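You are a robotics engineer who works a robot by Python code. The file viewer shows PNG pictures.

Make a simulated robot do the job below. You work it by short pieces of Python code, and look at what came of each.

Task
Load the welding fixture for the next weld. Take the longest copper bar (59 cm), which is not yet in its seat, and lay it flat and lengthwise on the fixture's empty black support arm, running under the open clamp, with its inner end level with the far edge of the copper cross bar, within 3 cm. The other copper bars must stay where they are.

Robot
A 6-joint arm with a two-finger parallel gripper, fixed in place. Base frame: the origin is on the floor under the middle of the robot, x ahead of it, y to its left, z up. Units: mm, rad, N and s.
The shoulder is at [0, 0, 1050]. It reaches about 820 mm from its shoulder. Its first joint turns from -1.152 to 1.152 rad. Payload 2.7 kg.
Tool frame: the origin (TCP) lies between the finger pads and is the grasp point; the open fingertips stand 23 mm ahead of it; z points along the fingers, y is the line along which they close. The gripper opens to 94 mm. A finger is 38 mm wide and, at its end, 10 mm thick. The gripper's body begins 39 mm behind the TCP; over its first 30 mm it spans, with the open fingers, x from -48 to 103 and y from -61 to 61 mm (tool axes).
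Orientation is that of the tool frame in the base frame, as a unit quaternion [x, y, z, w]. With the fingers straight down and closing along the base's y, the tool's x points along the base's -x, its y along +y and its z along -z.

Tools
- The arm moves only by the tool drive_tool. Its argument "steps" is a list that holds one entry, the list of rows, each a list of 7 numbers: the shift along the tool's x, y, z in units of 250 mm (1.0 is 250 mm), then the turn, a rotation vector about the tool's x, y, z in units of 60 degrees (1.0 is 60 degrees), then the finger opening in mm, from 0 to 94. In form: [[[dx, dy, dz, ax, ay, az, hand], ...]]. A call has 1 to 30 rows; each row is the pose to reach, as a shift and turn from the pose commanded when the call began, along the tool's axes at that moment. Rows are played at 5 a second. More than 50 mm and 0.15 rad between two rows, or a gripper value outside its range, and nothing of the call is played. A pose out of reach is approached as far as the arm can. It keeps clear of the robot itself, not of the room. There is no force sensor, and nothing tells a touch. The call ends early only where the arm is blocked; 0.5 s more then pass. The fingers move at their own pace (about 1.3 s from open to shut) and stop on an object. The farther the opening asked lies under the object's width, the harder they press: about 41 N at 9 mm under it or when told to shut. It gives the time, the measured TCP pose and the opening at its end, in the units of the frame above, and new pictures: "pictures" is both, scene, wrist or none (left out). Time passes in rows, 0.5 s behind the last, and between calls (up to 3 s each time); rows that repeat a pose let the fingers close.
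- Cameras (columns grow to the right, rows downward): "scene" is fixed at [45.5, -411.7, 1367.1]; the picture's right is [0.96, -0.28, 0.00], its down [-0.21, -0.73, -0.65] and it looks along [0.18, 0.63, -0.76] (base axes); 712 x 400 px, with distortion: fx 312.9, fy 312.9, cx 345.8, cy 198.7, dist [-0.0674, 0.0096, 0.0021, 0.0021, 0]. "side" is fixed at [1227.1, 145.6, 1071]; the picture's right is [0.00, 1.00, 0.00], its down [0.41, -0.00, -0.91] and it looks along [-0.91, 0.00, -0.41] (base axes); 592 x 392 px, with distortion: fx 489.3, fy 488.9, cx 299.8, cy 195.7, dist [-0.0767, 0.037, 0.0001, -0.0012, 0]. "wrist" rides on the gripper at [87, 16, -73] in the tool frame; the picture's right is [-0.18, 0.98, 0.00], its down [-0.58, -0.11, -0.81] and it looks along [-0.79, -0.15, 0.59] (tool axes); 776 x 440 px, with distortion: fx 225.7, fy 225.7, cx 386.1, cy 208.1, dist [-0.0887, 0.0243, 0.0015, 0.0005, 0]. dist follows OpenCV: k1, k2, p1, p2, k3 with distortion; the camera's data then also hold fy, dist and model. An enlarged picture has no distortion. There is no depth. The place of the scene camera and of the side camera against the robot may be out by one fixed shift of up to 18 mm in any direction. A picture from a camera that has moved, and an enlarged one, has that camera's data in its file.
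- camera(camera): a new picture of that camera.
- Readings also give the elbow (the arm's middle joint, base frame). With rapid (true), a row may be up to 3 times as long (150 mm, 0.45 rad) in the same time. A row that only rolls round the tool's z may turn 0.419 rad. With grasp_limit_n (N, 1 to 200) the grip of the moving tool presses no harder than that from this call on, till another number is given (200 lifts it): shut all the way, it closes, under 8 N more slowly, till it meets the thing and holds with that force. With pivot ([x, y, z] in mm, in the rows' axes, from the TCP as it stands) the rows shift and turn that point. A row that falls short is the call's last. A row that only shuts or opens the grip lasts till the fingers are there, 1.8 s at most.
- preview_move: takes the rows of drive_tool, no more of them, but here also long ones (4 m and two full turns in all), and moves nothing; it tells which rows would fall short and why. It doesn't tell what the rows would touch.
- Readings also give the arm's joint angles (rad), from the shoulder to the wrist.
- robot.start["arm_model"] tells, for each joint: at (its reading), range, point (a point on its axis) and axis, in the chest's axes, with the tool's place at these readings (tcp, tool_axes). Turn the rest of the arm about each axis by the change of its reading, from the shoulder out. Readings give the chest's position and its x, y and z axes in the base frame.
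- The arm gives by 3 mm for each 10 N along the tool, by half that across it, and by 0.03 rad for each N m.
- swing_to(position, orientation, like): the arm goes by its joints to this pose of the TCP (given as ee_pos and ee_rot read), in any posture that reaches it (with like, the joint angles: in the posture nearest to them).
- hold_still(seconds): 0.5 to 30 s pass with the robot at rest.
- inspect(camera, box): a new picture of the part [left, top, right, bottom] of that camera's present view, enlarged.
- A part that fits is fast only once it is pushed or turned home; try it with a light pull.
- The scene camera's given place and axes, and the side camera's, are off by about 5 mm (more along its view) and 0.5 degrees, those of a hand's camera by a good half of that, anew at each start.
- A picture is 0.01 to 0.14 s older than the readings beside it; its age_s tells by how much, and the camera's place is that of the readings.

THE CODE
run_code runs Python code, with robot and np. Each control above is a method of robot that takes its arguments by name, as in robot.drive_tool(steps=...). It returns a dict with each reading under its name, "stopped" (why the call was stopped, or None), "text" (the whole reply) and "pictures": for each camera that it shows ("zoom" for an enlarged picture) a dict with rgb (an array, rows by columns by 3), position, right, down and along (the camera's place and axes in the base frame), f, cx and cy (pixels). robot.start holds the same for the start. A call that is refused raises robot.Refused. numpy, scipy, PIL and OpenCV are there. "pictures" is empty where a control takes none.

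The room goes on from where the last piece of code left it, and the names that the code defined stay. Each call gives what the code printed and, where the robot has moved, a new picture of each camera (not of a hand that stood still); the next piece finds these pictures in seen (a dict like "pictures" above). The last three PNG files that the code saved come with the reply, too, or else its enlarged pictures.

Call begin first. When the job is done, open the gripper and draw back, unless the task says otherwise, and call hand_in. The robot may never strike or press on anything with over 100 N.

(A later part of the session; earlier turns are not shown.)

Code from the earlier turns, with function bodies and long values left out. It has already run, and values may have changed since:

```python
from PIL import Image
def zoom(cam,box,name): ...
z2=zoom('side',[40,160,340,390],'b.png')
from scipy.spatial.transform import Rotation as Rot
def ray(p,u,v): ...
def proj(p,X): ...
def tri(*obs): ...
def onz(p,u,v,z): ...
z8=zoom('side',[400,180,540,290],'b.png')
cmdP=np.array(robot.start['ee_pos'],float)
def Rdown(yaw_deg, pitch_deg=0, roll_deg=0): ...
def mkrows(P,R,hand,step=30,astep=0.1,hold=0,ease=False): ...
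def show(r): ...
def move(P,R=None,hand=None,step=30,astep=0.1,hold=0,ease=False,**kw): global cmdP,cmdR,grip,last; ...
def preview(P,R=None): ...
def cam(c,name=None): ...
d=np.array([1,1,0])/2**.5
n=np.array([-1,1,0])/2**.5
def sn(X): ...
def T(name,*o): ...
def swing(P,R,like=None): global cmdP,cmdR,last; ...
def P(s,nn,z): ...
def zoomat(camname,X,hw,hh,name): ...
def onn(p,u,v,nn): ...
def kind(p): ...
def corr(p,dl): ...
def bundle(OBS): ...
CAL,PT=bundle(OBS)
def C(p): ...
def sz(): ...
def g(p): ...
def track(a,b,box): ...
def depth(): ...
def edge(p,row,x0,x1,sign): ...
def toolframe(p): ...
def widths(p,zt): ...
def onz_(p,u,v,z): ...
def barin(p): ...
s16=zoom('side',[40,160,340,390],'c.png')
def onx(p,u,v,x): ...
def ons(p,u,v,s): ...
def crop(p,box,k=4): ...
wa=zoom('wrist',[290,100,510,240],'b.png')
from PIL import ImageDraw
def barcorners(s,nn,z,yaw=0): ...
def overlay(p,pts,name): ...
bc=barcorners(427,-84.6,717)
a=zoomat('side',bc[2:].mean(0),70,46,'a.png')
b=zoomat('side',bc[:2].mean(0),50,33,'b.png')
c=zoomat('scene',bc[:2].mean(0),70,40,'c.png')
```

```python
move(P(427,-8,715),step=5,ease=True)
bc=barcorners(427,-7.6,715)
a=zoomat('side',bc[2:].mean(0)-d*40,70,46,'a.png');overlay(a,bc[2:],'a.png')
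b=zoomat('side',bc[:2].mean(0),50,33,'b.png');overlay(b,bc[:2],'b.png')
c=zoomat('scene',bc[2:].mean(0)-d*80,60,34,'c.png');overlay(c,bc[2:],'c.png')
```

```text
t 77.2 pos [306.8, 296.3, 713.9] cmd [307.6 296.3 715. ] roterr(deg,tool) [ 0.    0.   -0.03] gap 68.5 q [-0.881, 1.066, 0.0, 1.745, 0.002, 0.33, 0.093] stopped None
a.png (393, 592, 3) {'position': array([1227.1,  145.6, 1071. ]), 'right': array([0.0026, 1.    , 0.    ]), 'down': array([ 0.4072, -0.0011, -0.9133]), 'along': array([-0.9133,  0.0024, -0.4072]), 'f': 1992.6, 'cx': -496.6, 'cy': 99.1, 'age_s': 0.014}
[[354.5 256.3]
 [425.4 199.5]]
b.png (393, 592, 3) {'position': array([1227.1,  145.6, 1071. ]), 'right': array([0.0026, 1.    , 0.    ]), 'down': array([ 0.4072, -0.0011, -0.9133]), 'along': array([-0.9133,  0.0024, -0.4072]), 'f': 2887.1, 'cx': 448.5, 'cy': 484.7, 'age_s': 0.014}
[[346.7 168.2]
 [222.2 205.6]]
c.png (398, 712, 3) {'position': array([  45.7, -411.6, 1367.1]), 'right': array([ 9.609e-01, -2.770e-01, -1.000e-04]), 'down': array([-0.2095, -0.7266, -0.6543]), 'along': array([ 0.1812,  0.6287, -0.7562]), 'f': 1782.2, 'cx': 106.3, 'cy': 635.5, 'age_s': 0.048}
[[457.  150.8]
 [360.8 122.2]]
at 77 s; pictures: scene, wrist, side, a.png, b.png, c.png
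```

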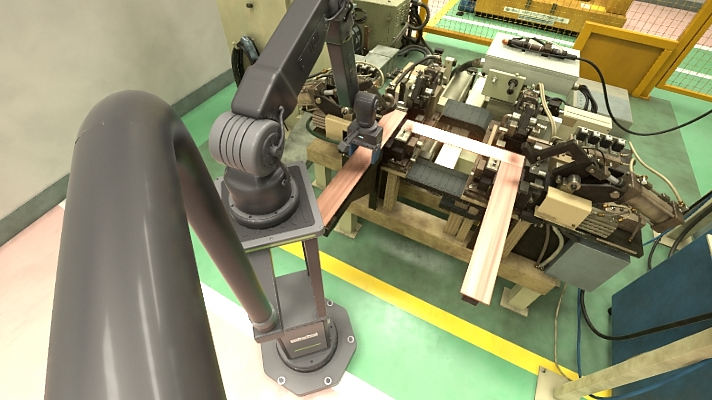

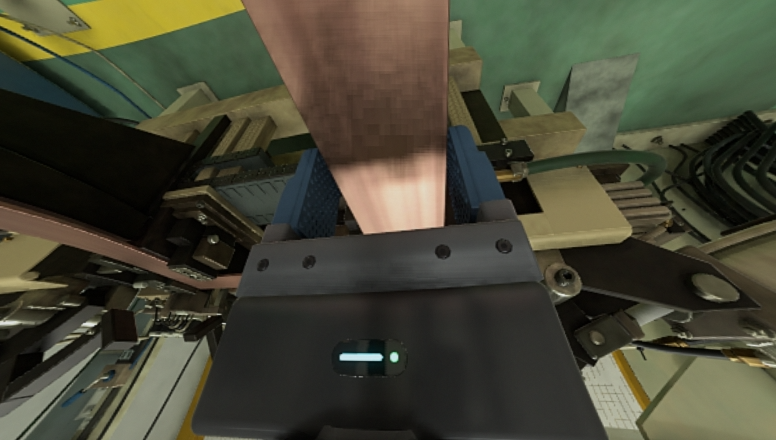

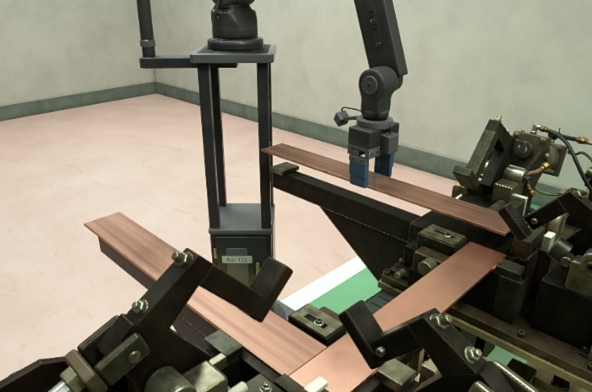

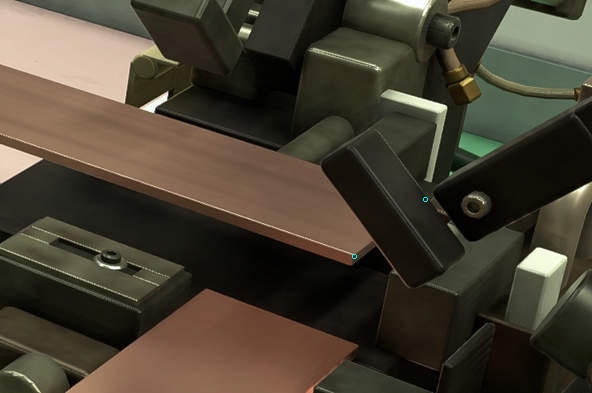

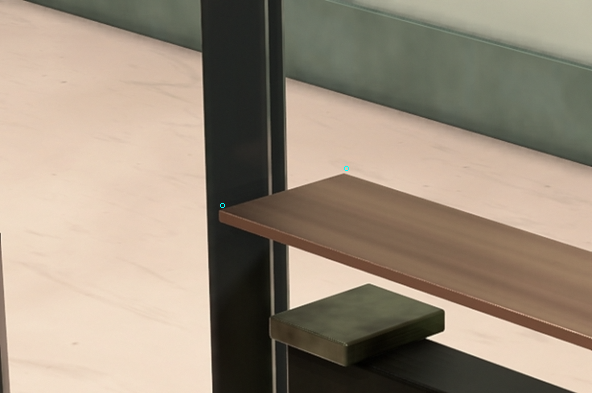

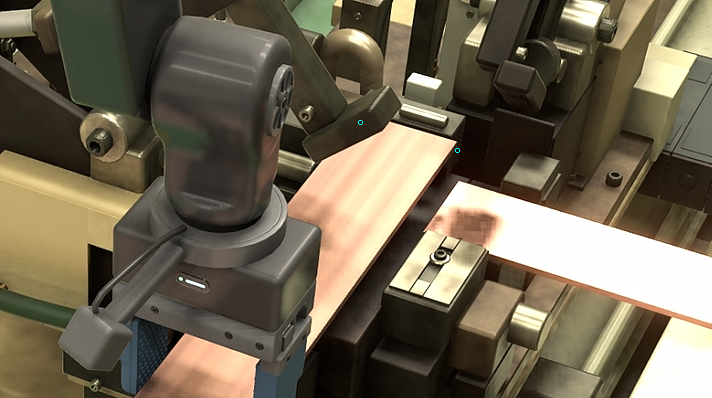

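```python
print('scene pred',proj(C(c),[PT['cb far'],PT['cb near'],PT['screw']]).round(1))
print('side pred',proj(C(a),[PT['cb far'],PT['cb near'],PT['screw']]).round(1))
c2=zoomat('scene',P(700,-30,680),32,18,'a.png')
a2=zoomat('side',P(700,-30,680),48,32,'b.png')
print(proj(C(c2),[PT['cb far'],PT['cb near'],PT['screw'],bc[2]]).round(1));print(proj(C(a2),[PT['cb far'],PT['cb near'],PT['screw'],bc[2]]).round(1))
```

```text
scene pred [[459.7 189.4]
 [422.3 240.9]
 [438.3 264.2]]
side pred [[358.3 345.3]
 [206.9 289.5]
 [110.  255.5]]
a.png (398, 712, 3) {'position': array([  45.7, -411.6, 1367.1]), 'right': array([ 9.609e-01, -2.770e-01, -1.000e-04]), 'down': array([-0.2095, -0.7266, -0.6543]), 'along': array([ 0.1812,  0.6287, -0.7562]), 'f': 3361.9, 'cx': -242.1, 'cy': 1052.6, 'age_s': 0.048}
b.png (393, 592, 3) {'position': array([1227.1,  145.6, 1071. ]), 'right': array([0.0026, 1.    , 0.    ]), 'down': array([ 0.4072, -0.0011, -0.9133]), 'along': array([-0.9133,  0.0024, -0.4072]), 'f': 2899.4, 'cx': -873.1, 'cy': -41.1, 'age_s': 0.014}
[[424.5 211.1]
 [354.1 308.2]
 [384.2 352.1]
 [419.5 138.2]]
[[370.8 317.1]
 [150.5 236. ]
 [  9.5 186.5]
 [365.4 187.6]]
at 77 s; pictures: a.png, b.png
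```

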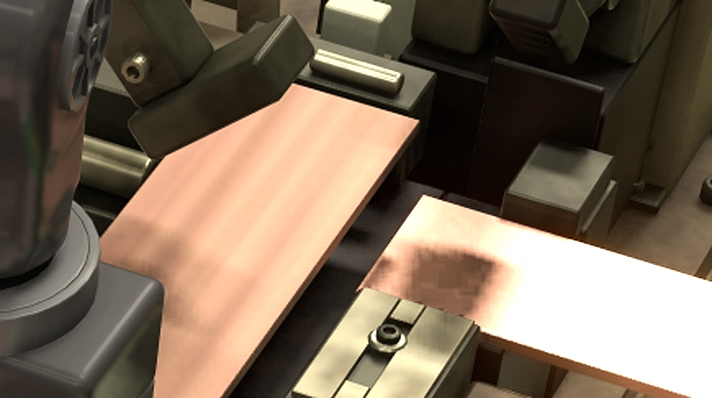

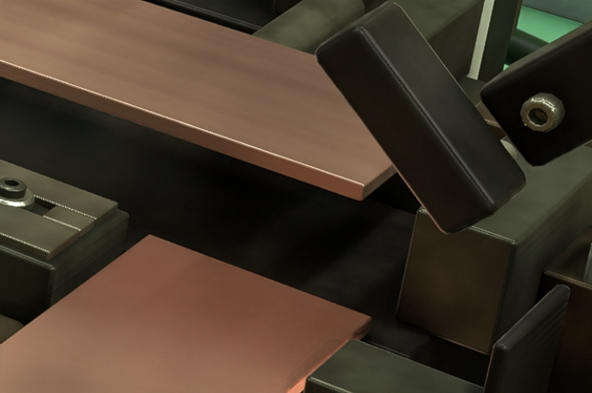

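```python
X1=T('cb far',(C(c2),423,195),(C(a2),371,317));X2=T('bar corner',(C(c2),418,121),(C(a2),364,185))
print(sn(X2-X1))
move(P(429,-8,697),step=3,ease=True)
bc=barcorners(429,-7.6,697)
c3=zoomat('scene',P(700,-30,680),32,18,'a.png')
a3=zoomat('side',P(700,-30,680),48,32,'b.png')
c4=zoomat('scene',P(580,10,670),32,18,'c.png')
```

```text
cb far [549.4 486.2 663.9] s,n,z [732.3 -44.7 663.9] [2.7, 2.7]
bar corner [539.9 481.8 698.9] s,n,z [722.5 -41.1 698.9] [2.7, 2.7]
[-9.8  3.6 35. ]
t 79.8 pos [308.8, 297.0, 696.8] cmd [309.  297.7 697. ] roterr(deg,tool) [ 0.    0.   -0.03] gap 68.5 q [-0.88, 1.121, 0.0, 1.705, 0.002, 0.316, 0.091] stopped None
a.png (398, 712, 3) {'position': array([  45.7, -411.6, 1367.1]), 'right': array([ 9.609e-01, -2.770e-01, -1.000e-04]), 'down': array([-0.2095, -0.7266, -0.6543]), 'along': array([ 0.1812,  0.6287, -0.7562]), 'f': 3361.9, 'cx': -242.1, 'cy': 1052.6, 'age_s': 0.017}
b.png (393, 592, 3) {'position': array([1227.1,  145.6, 1071. ]), 'right': array([0.0026, 1.    , 0.    ]), 'down': array([ 0.4072, -0.0011, -0.9133]), 'along': array([-0.9133,  0.0024, -0.4072]), 'f': 2899.4, 'cx': -873.1, 'cy': -41.1, 'age_s': 0.016}
c.png (398, 712, 3) {'position': array([  45.7, -411.6, 1367.1]), 'right': array([ 9.609e-01, -2.770e-01, -1.000e-04]), 'down': array([-0.2095, -0.7266, -0.6543]), 'along': array([ 0.1812,  0.6287, -0.7562]), 'f': 3395.4, 'cx': 15.2, 'cy': 883.6, 'age_s': 0.017}
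at 80 s; pictures: scene, wrist, side, a.png, b.png, c.png
```

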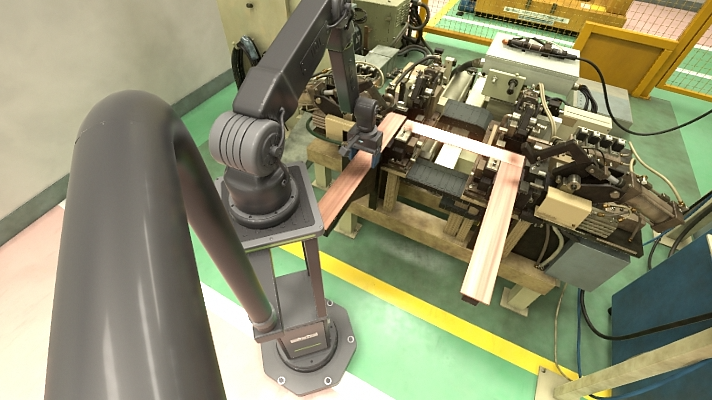

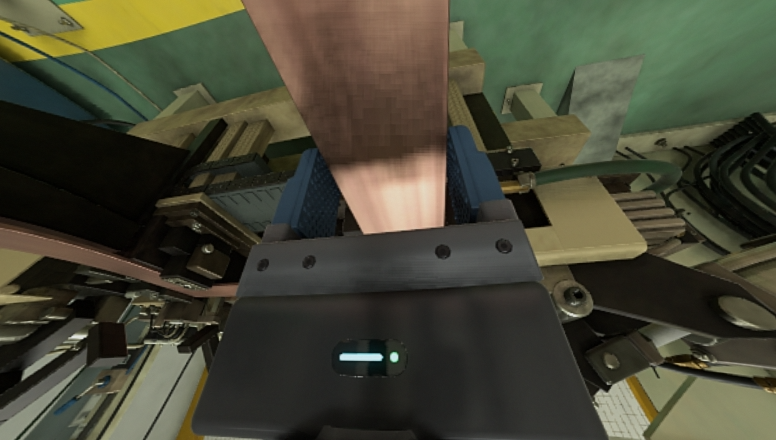

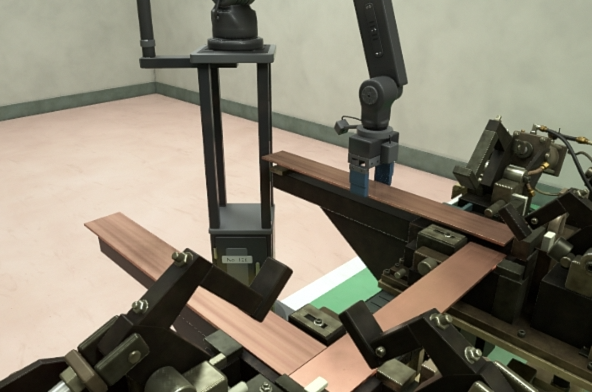

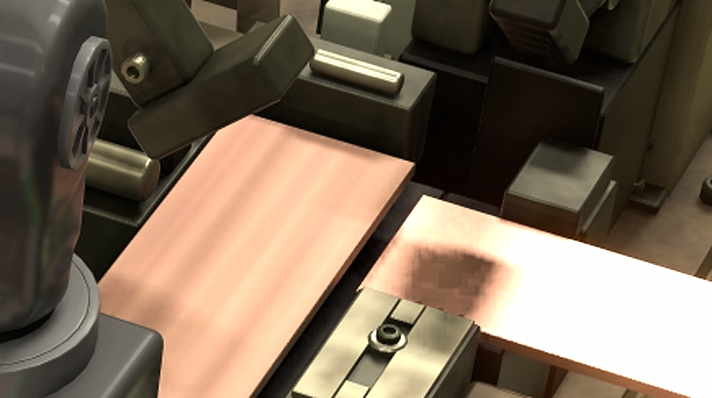

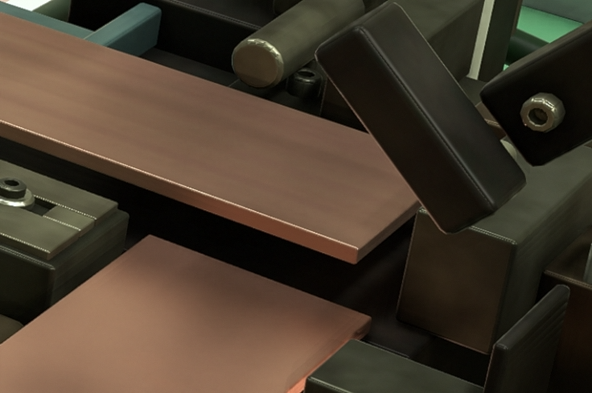

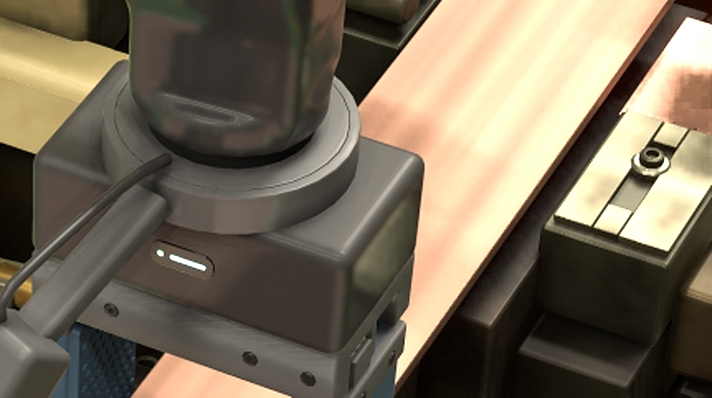

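```python
X3=T('bar corner',(C(c3),414,163),(C(a3),358,248));print(sn(X3-X1))
move(P(431,-8.2,686),step=2,ease=True)
c5=zoomat('scene',P(700,-30,680),32,18,'a.png')
a5=zoomat('side',P(700,-30,680),48,32,'b.png')
b5=zoomat('side',P(170,-10,660),45,30,'c.png')
```

```text
bar corner [541.7 482.8 680.8] s,n,z [724.4 -41.6 680.8] [2.8, 2.8]
[-7.8  3.  16.9]
t 81.9 pos [310.4, 298.6, 685.9] cmd [310.6 299.  686. ] roterr(deg,tool) [ 0.    0.   -0.03] gap 68.5 q [-0.88, 1.152, 0.0, 1.682, 0.002, 0.309, 0.091] stopped None
a.png (398, 712, 3) {'position': array([  45.7, -411.6, 1367.1]), 'right': array([ 9.609e-01, -2.770e-01, -1.000e-04]), 'down': array([-0.2095, -0.7266, -0.6543]), 'along': array([ 0.1812,  0.6287, -0.7562]), 'f': 3361.9, 'cx': -242.1, 'cy': 1052.6, 'age_s': 0.018}
b.png (393, 592, 3) {'position': array([1227.1,  145.6, 1071. ]), 'right': array([0.0026, 1.    , 0.    ]), 'down': array([ 0.4072, -0.0011, -0.9133]), 'along': array([-0.9133,  0.0024, -0.4072]), 'f': 2899.4, 'cx': -873.1, 'cy': -41.1, 'age_s': 0.017}
c.png (393, 592, 3) {'position': array([1227.1,  145.6, 1071. ]), 'right': array([0.0026, 1.    , 0.    ]), 'down': array([ 0.4072, -0.0011, -0.9133]), 'along': array([-0.9133,  0.0024, -0.4072]), 'f': 3190.5, 'cx': 392.8, 'cy': 396.8, 'age_s': 0.017}
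at 82 s; pictures: scene, wrist, side, a.png, b.png, c.png
```

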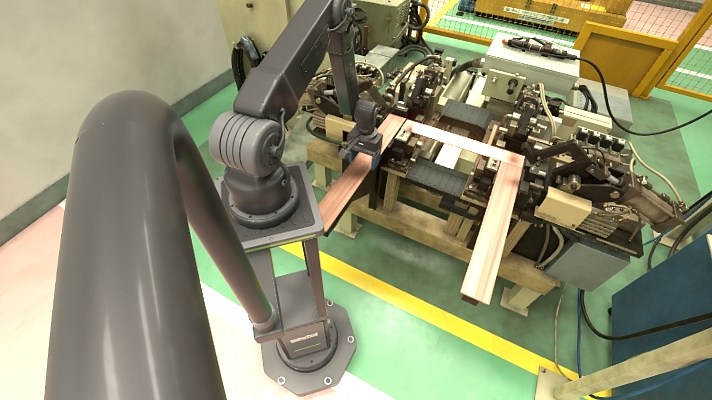

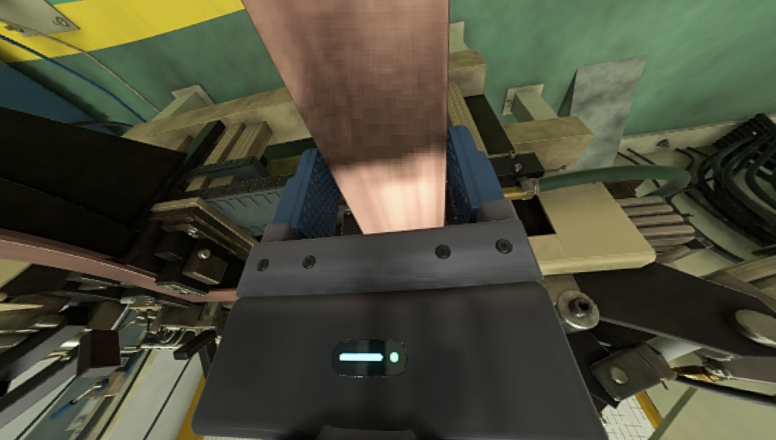

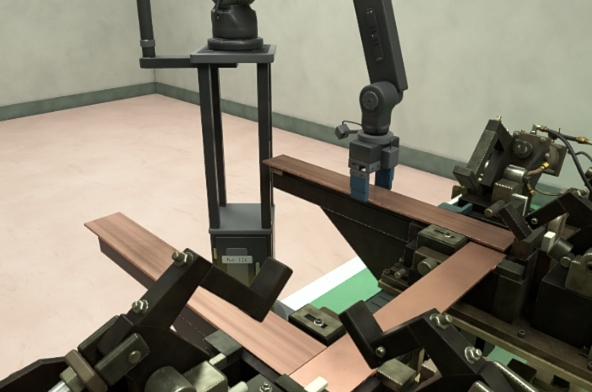

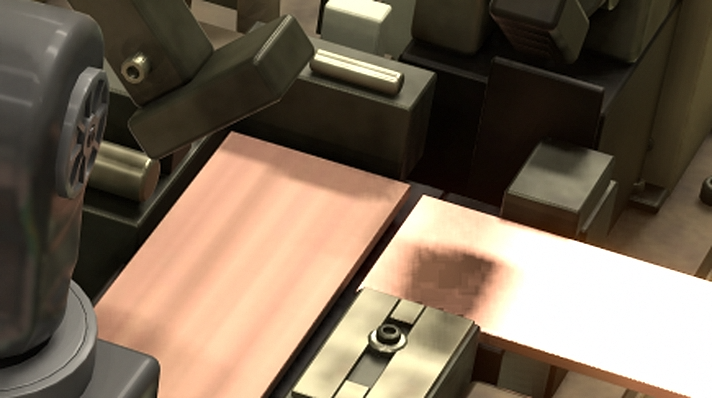

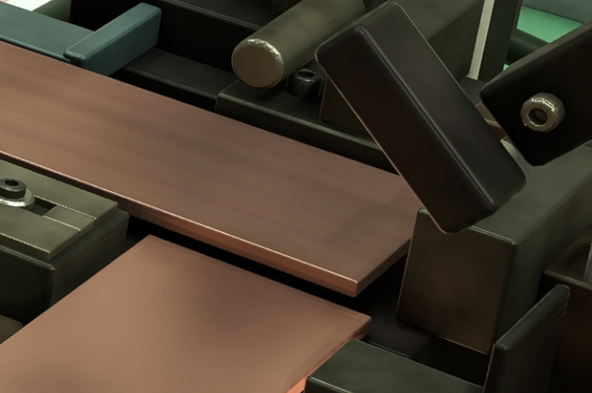

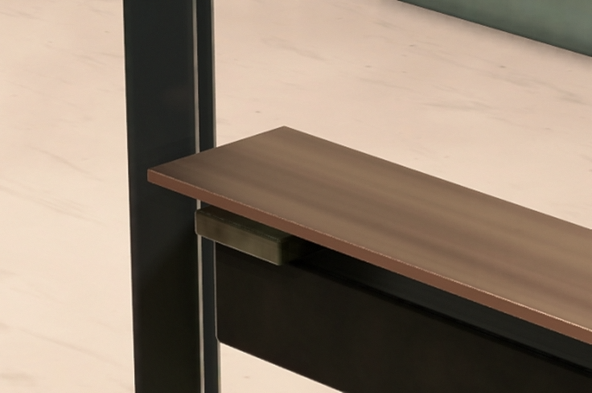

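```python
X4=T('bar corner',(C(c5),410,184),(C(a5),357,282));print(sn(X4-X1))
for z in (682,679,677):
    move(P(432,-8.5,z),step=1,hold=1)
    a6=zoomat('side',P(700,-30,680),48,32,'b.png')
    b6=zoomat('side',P(170,-10,660),45,30,'c.png')
    print('   inner',track(a5,a6,(300,240,385,288)),'outer',track(b5,b6,(230,110,340,160)))
c6=zoomat('scene',P(700,-30,680),32,18,'a.png')
```

```text
bar corner [542.5 484.1 670.9] s,n,z [725.9 -41.3 670.9] [3.0, 3.0]
[-6.4  3.4  7. ]
t 83.2 pos [311.5, 299.1, 681.0] cmd [311.5 299.5 682. ] roterr(deg,tool) [ 0.    0.   -0.03] gap 68.5 q [-0.878, 1.166, 0.0, 1.67, 0.002, 0.307, 0.089] stopped None
b.png (393, 592, 3) {'position': array([1227.1,  145.6, 1071. ]), 'right': array([0.0026, 1.    , 0.    ]), 'down': array([ 0.4072, -0.0011, -0.9133]), 'along': array([-0.9133,  0.0024, -0.4072]), 'f': 2899.4, 'cx': -873.1, 'cy': -41.1, 'age_s': 0.018}
c.png (393, 592, 3) {'position': array([1227.1,  145.6, 1071. ]), 'right': array([0.0026, 1.    , 0.    ]), 'down': array([ 0.4072, -0.0011, -0.9133]), 'along': array([-0.9133,  0.0024, -0.4072]), 'f': 3190.5, 'cx': 392.8, 'cy': 396.8, 'age_s': 0.018}
   inner (array([6.64390314, 9.15886632]), np.float32(0.7435776)) outer (array([-0.28901711, 13.01614465]), np.float32(0.9990721))
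t 84.3 pos [311.0, 300.2, 680.1] cmd [311.5 299.5 679. ] roterr(deg,tool) [0.   0.   0.08] gap 68.5 q [-0.88, 1.173, 0.0, 1.662, 0.007, 0.307, 0.087] stopped None
b.png (393, 592, 3) {'position': array([1227.1,  145.6, 1071. ]), 'right': array([0.0026, 1.    , 0.    ]), 'down': array([ 0.4072, -0.0011, -0.9133]), 'along': array([-0.9133,  0.0024, -0.4072]), 'f': 2899.4, 'cx': -873.1, 'cy': -41.1, 'age_s': 0.019}
c.png (393, 592, 3) {'position': array([1227.1,  145.6, 1071. ]), 'right': array([0.0026, 1.    , 0.    ]), 'down': array([ 0.4072, -0.0011, -0.9133]), 'along': array([-0.9133,  0.0024, -0.4072]), 'f': 3190.5, 'cx': 392.8, 'cy': 396.8, 'age_s': 0.019}
Traceback (most recent call last):
  File "code35", line 7, in <module>
    print('   inner',track(a5,a6,(300,240,385,288)),'outer',track(b5,b6,(230,110,340,160)))
                     ~~~~~^^^^^^^^^^^^^^^^^^^^^^^^^
  File "code18", line 8, in track
    return np.array([x+sub(*m[y,x-1:x+2])-l,y+sub(*m[y-1:y+2,x])-t]),m.max()
                       ~~~^^^^^^^^^^^^^^^
TypeError: track.<locals>.sub() missing 3 required positional arguments: 'a', 'b', and 'c'
at 84 s; pictures: scene, wrist, side, b.png, c.png
```

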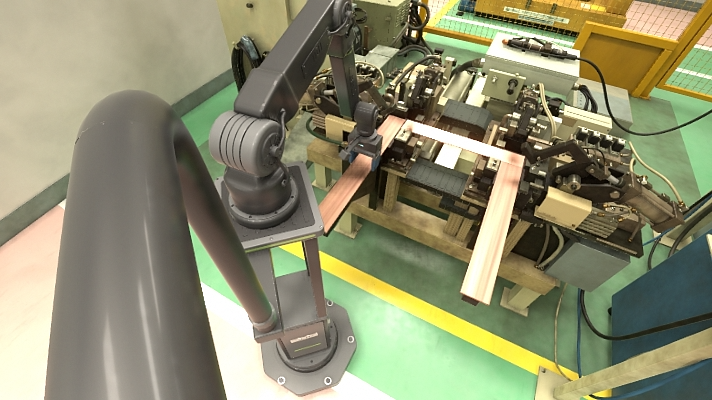

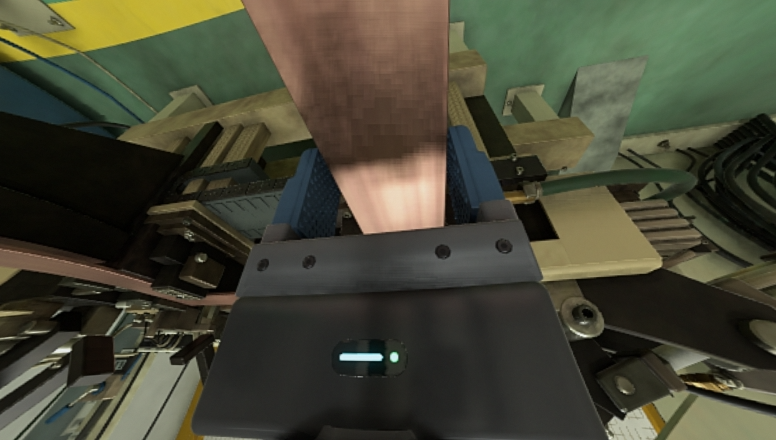

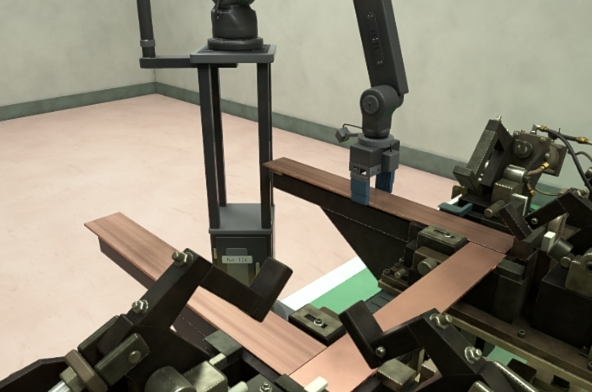

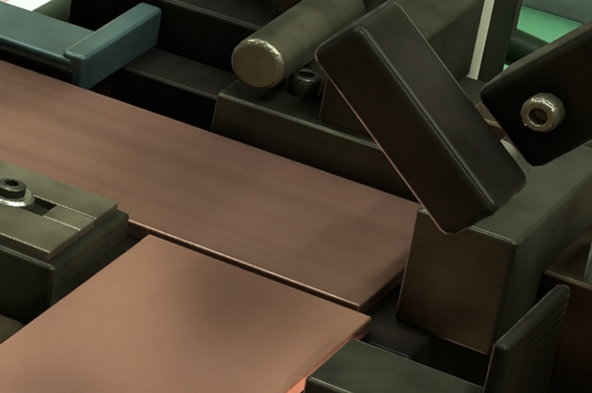

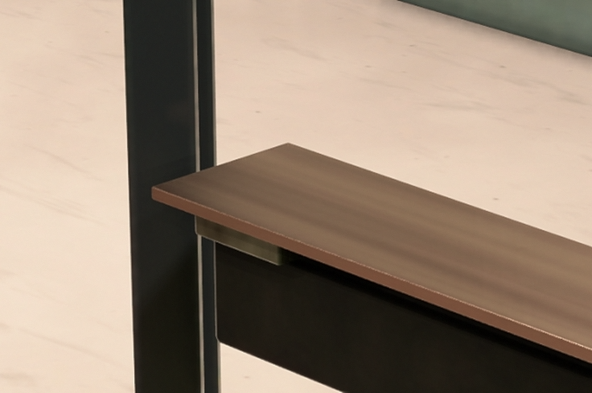

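```python
move(P(432,-8.5,677),step=1,hold=1)
a7=zoomat('side',P(700,-30,680),48,32,'b.png')
b7=zoomat('side',P(170,-10,660),45,30,'c.png')
c7=zoomat('scene',P(700,-30,680),32,18,'a.png')
print('inner',track(a6,a7,(330,270,390,312)),'outer',track(b6,b7,(230,120,340,170)))
```

```text
t 85.0 pos [311.1, 300.2, 680.1] cmd [311.5 299.5 677. ] roterr(deg,tool) [0.   0.   0.08] gap 68.5 q [-0.88, 1.173, 0.0, 1.662, 0.003, 0.307, 0.091] stopped None
b.png (393, 592, 3) {'position': array([1227.1,  145.6, 1071. ]), 'right': array([0.0026, 1.    , 0.    ]), 'down': array([ 0.4072, -0.0011, -0.9133]), 'along': array([-0.9133,  0.0024, -0.4072]), 'f': 2899.4, 'cx': -873.1, 'cy': -41.1, 'age_s': 0.02}
c.png (393, 592, 3) {'position': array([1227.1,  145.6, 1071. ]), 'right': array([0.0026, 1.    , 0.    ]), 'down': array([ 0.4072, -0.0011, -0.9133]), 'along': array([-0.9133,  0.0024, -0.4072]), 'f': 3190.5, 'cx': 392.8, 'cy': 396.8, 'age_s': 0.02}
a.png (398, 712, 3) {'position': array([  45.5, -411.7, 1367.1]), 'right': array([ 0.9609, -0.277 ,  0.    ]), 'down': array([-0.2095, -0.7266, -0.6544]), 'along': array([ 0.1813,  0.6288, -0.7561]), 'f': 3361.9, 'cx': -242.1, 'cy': 1052.6, 'age_s': 0.02}
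inner (array([ 0.11466102, -0.03794414]), np.float32(0.9988974)) outer (array([0.01367582, 0.02696639]), np.float32(0.9997188))
at 85 s; pictures: scene, wrist, side, b.png, c.png, a.png
```

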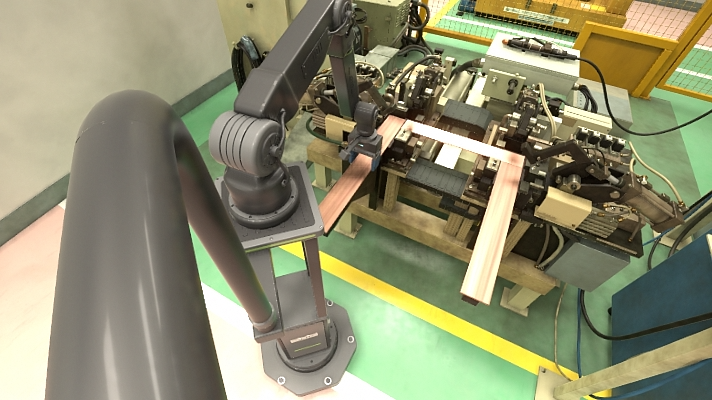

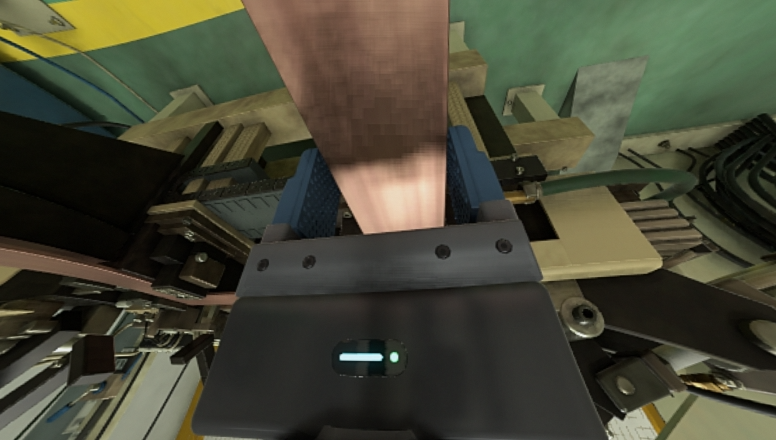

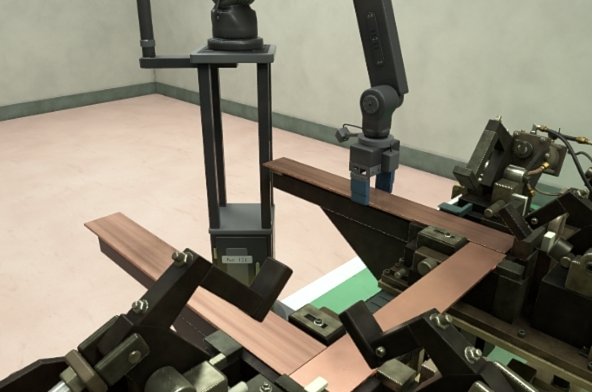

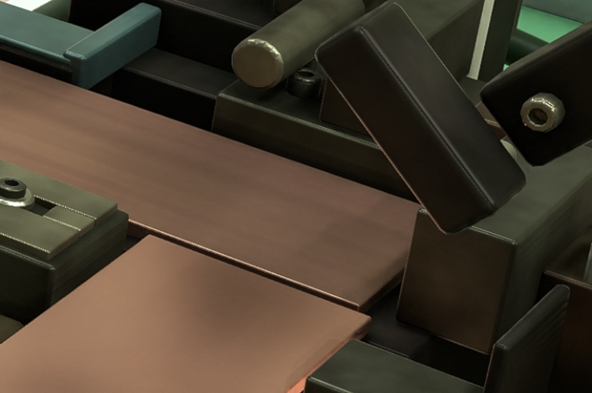

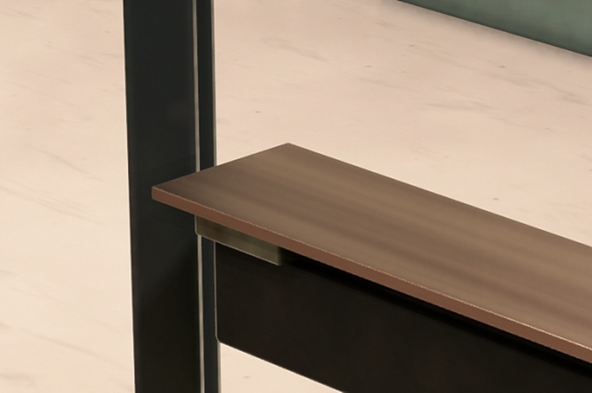

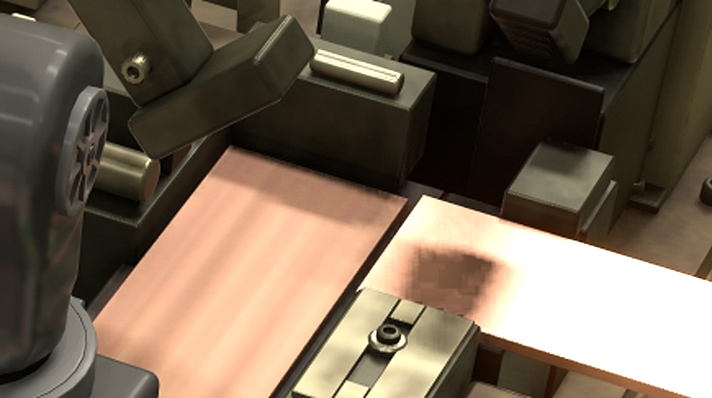

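```python
move(P(432,-8.5,679),step=1)
move(cmdP,hand=92,hold=5)
move(P(432,-8.5,720),step=6,ease=True)
move(P(450,-8.5,870),step=20,ease=True)
f1=zoomat('wrist',P(660,-20,660),75,43,'a.png')
a8=zoomat('side',P(700,-30,680),48,32,'b.png')
b8=zoomat('side',P(170,-10,660),45,30,'x.png')
print('inner',track(a7,a8,(330,270,390,312)),'outer',track(b7,b8,(230,120,340,170)))
s18=zoom('side',[40,160,340,390],'c.png')
print('seated bar outer',track(s16,s18,(112,100,150,128)),'seated/cross joint',track(z2,s18,(450,305,540,375)))
c8=zoom('side',[400,180,540,290],'x.png');print('cross bar end',track(z8,c8,(330,262,430,330)))
```

```text
t 85.6 pos [310.8, 300.1, 680.1] cmd [311.5 299.5 679. ] roterr(deg,tool) [0.   0.   0.08] gap 68.5 q [-0.88, 1.171, 0.0, 1.663, 0.007, 0.307, 0.087] stopped None
t 87.6 pos [311.2, 300.3, 679.6] cmd [311.5 299.5 679. ] roterr(deg,tool) [0.   0.   0.08] gap 92.1 q [-0.88, 1.175, 0.0, 1.66, 0.007, 0.307, 0.087] stopped None
t 90.0 pos [310.9, 299.3, 720.5] cmd [311.5 299.5 720. ] roterr(deg,tool) [0.   0.   0.08] gap 92.1 q [-0.878, 1.059, 0.0, 1.73, 0.005, 0.353, 0.087] stopped None
t 93.1 pos [324.1, 312.3, 870.6] cmd [324.2 312.2 870. ] roterr(deg,tool) [0.   0.   0.08] gap 92.1 q [-0.873, 0.702, 0.0, 1.773, 0.003, 0.667, 0.086] stopped None
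a.png (443, 776, 3) {'position': array([250.4, 261.9, 943.4]), 'right': array([-0.5652,  0.825 ,  0.0021]), 'down': array([0.4889, 0.3329, 0.8064]), 'along': array([ 0.6645,  0.4568, -0.5914]), 'f': 1135.6, 'cx': 315.6, 'cy': 371.9, 'age_s': 0.018}
b.png (393, 592, 3) {'position': array([1227.1,  145.6, 1071. ]), 'right': array([0.0026, 1.    , 0.    ]), 'down': array([ 0.4072, -0.0011, -0.9133]), 'along': array([-0.9133,  0.0024, -0.4072]), 'f': 2899.4, 'cx': -873.1, 'cy': -41.1, 'age_s': 0.025}
x.png (393, 592, 3) {'position': array([1227.1,  145.6, 1071. ]), 'right': array([0.0026, 1.    , 0.    ]), 'down': array([ 0.4072, -0.0011, -0.9133]), 'along': array([-0.9133,  0.0024, -0.4072]), 'f': 3190.5, 'cx': 392.8, 'cy': 396.8, 'age_s': 0.025}
inner (array([-1.48150551,  0.12070389]), np.float32(0.9843764)) outer (array([-0.50175071, -0.12247862]), np.float32(0.9981471))
c.png (393, 592, 3) {'position': array([1227.1,  145.6, 1071. ]), 'right': array([0.0026, 1.    , 0.    ]), 'down': array([ 0.4072, -0.0011, -0.9133]), 'along': array([-0.9133,  0.0024, -0.4072]), 'f': 813.7, 'cx': 483.6, 'cy': 60.5, 'age_s': 0.025}
seated bar outer (array([24.17596295, 39.86478877]), np.float32(0.83961356)) seated/cross joint (array([-0.01284617, -0.01013435]), np.float32(0.99941295))
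x.png (393, 592, 3) {'position': array([1227.1,  145.6, 1071. ]), 'right': array([0.0026, 1.    , 0.    ]), 'down': array([ 0.4072, -0.0011, -0.9133]), 'along': array([-0.9133,  0.0024, -0.4072]), 'f': 1709.5, 'cx': -308.4, 'cy': 55.8, 'age_s': 0.025}
cross bar end (array([0.02290053, 0.0458951 ]), np.float32(0.9975723))
at 93 s; pictures: scene, wrist, side, b.png, c.png, x.png
```

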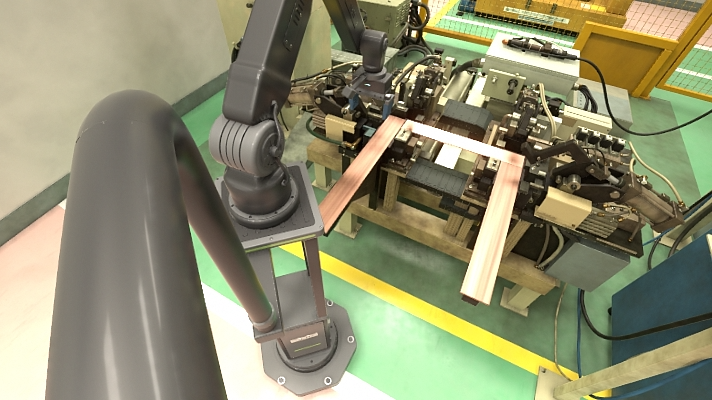

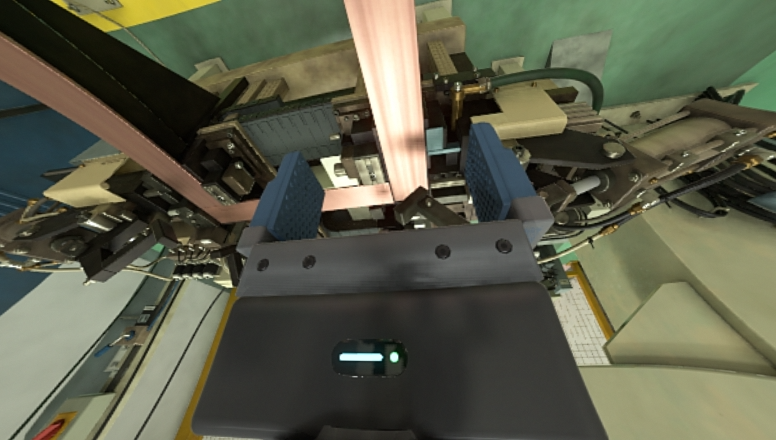

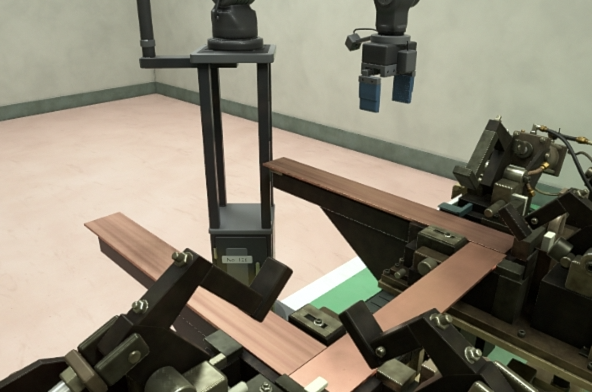

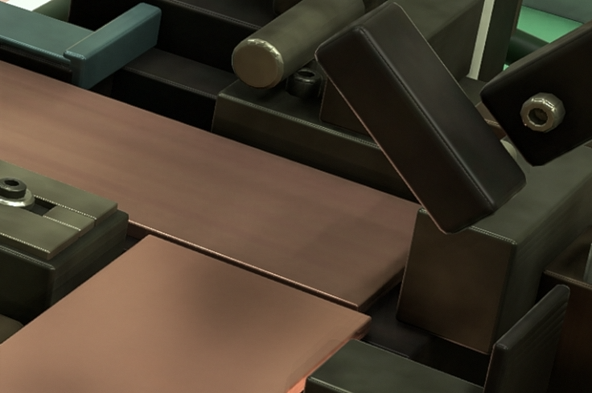

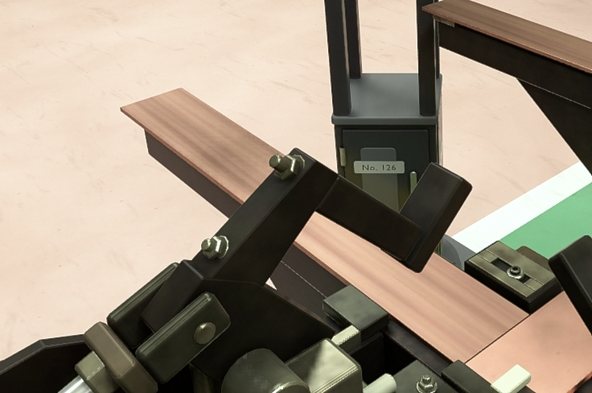

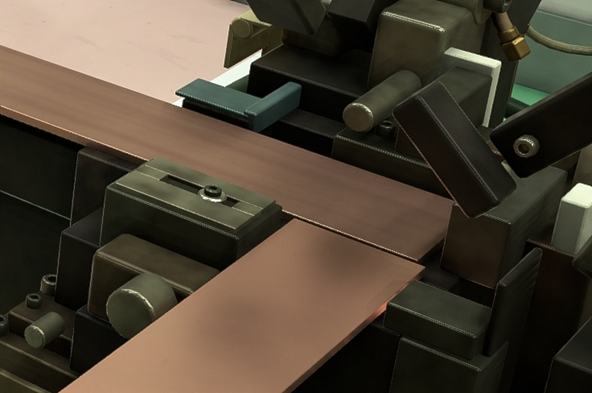

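```python
Image.fromarray(np.hstack([crop(z2,(100,85,180,165),4),crop(s18,(100,85,180,165),4)])).save('a.png')
Image.fromarray(f1['rgb']).save('b.png')
c9=zoomat('scene',P(700,-30,680),32,18,'c.png')
Y1=T('cb far',(C(c9),423,196),(C(a8),371,317));Y2=T('bar corner',(C(c9),407,199),(C(a8),358,307));print(sn(Y2-Y1))
```

```text
c.png (398, 712, 3) {'position': array([  45.5, -411.7, 1367.1]), 'right': array([ 0.9609, -0.277 ,  0.    ]), 'down': array([-0.2094, -0.7265, -0.6544]), 'along': array([ 0.1813,  0.6288, -0.7561]), 'f': 3361.9, 'cx': -242.1, 'cy': 1052.6, 'age_s': 0.026}
cb far [548.  485.  660.4] s,n,z [730.4 -44.5 660.4] [0.5, 0.5]
bar corner [541.8 484.4 660.2] s,n,z [725.6 -40.6 660.2] [0.0, 0.0]
[-4.8  4.  -0.2]
at 93 s; pictures: a.png, b.png, c.png
```

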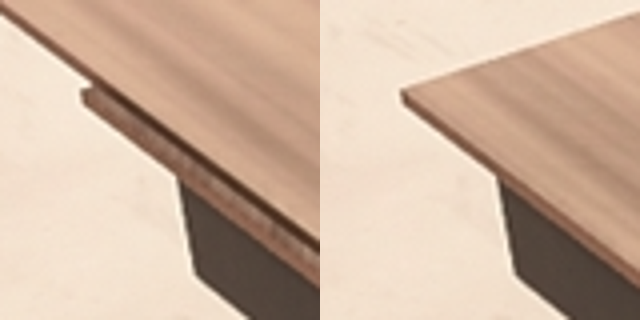

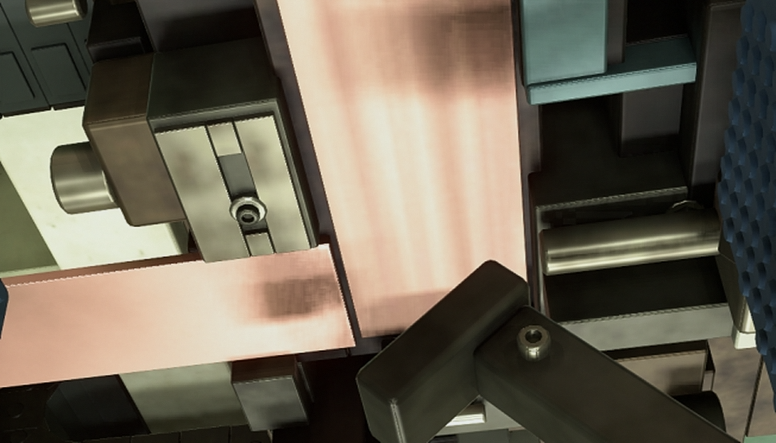

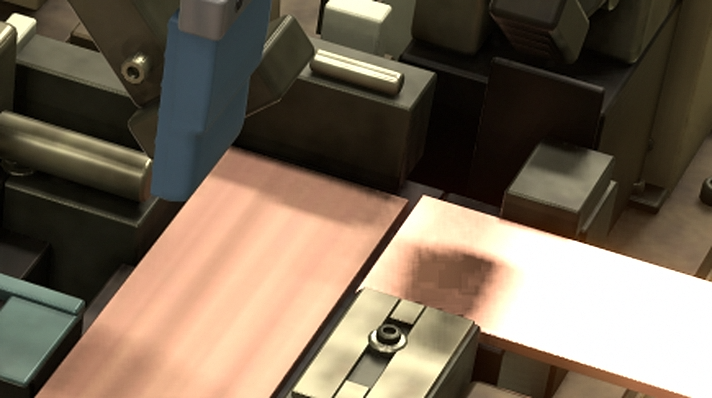

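Request:
hand_in()

```text
Handed in.
```

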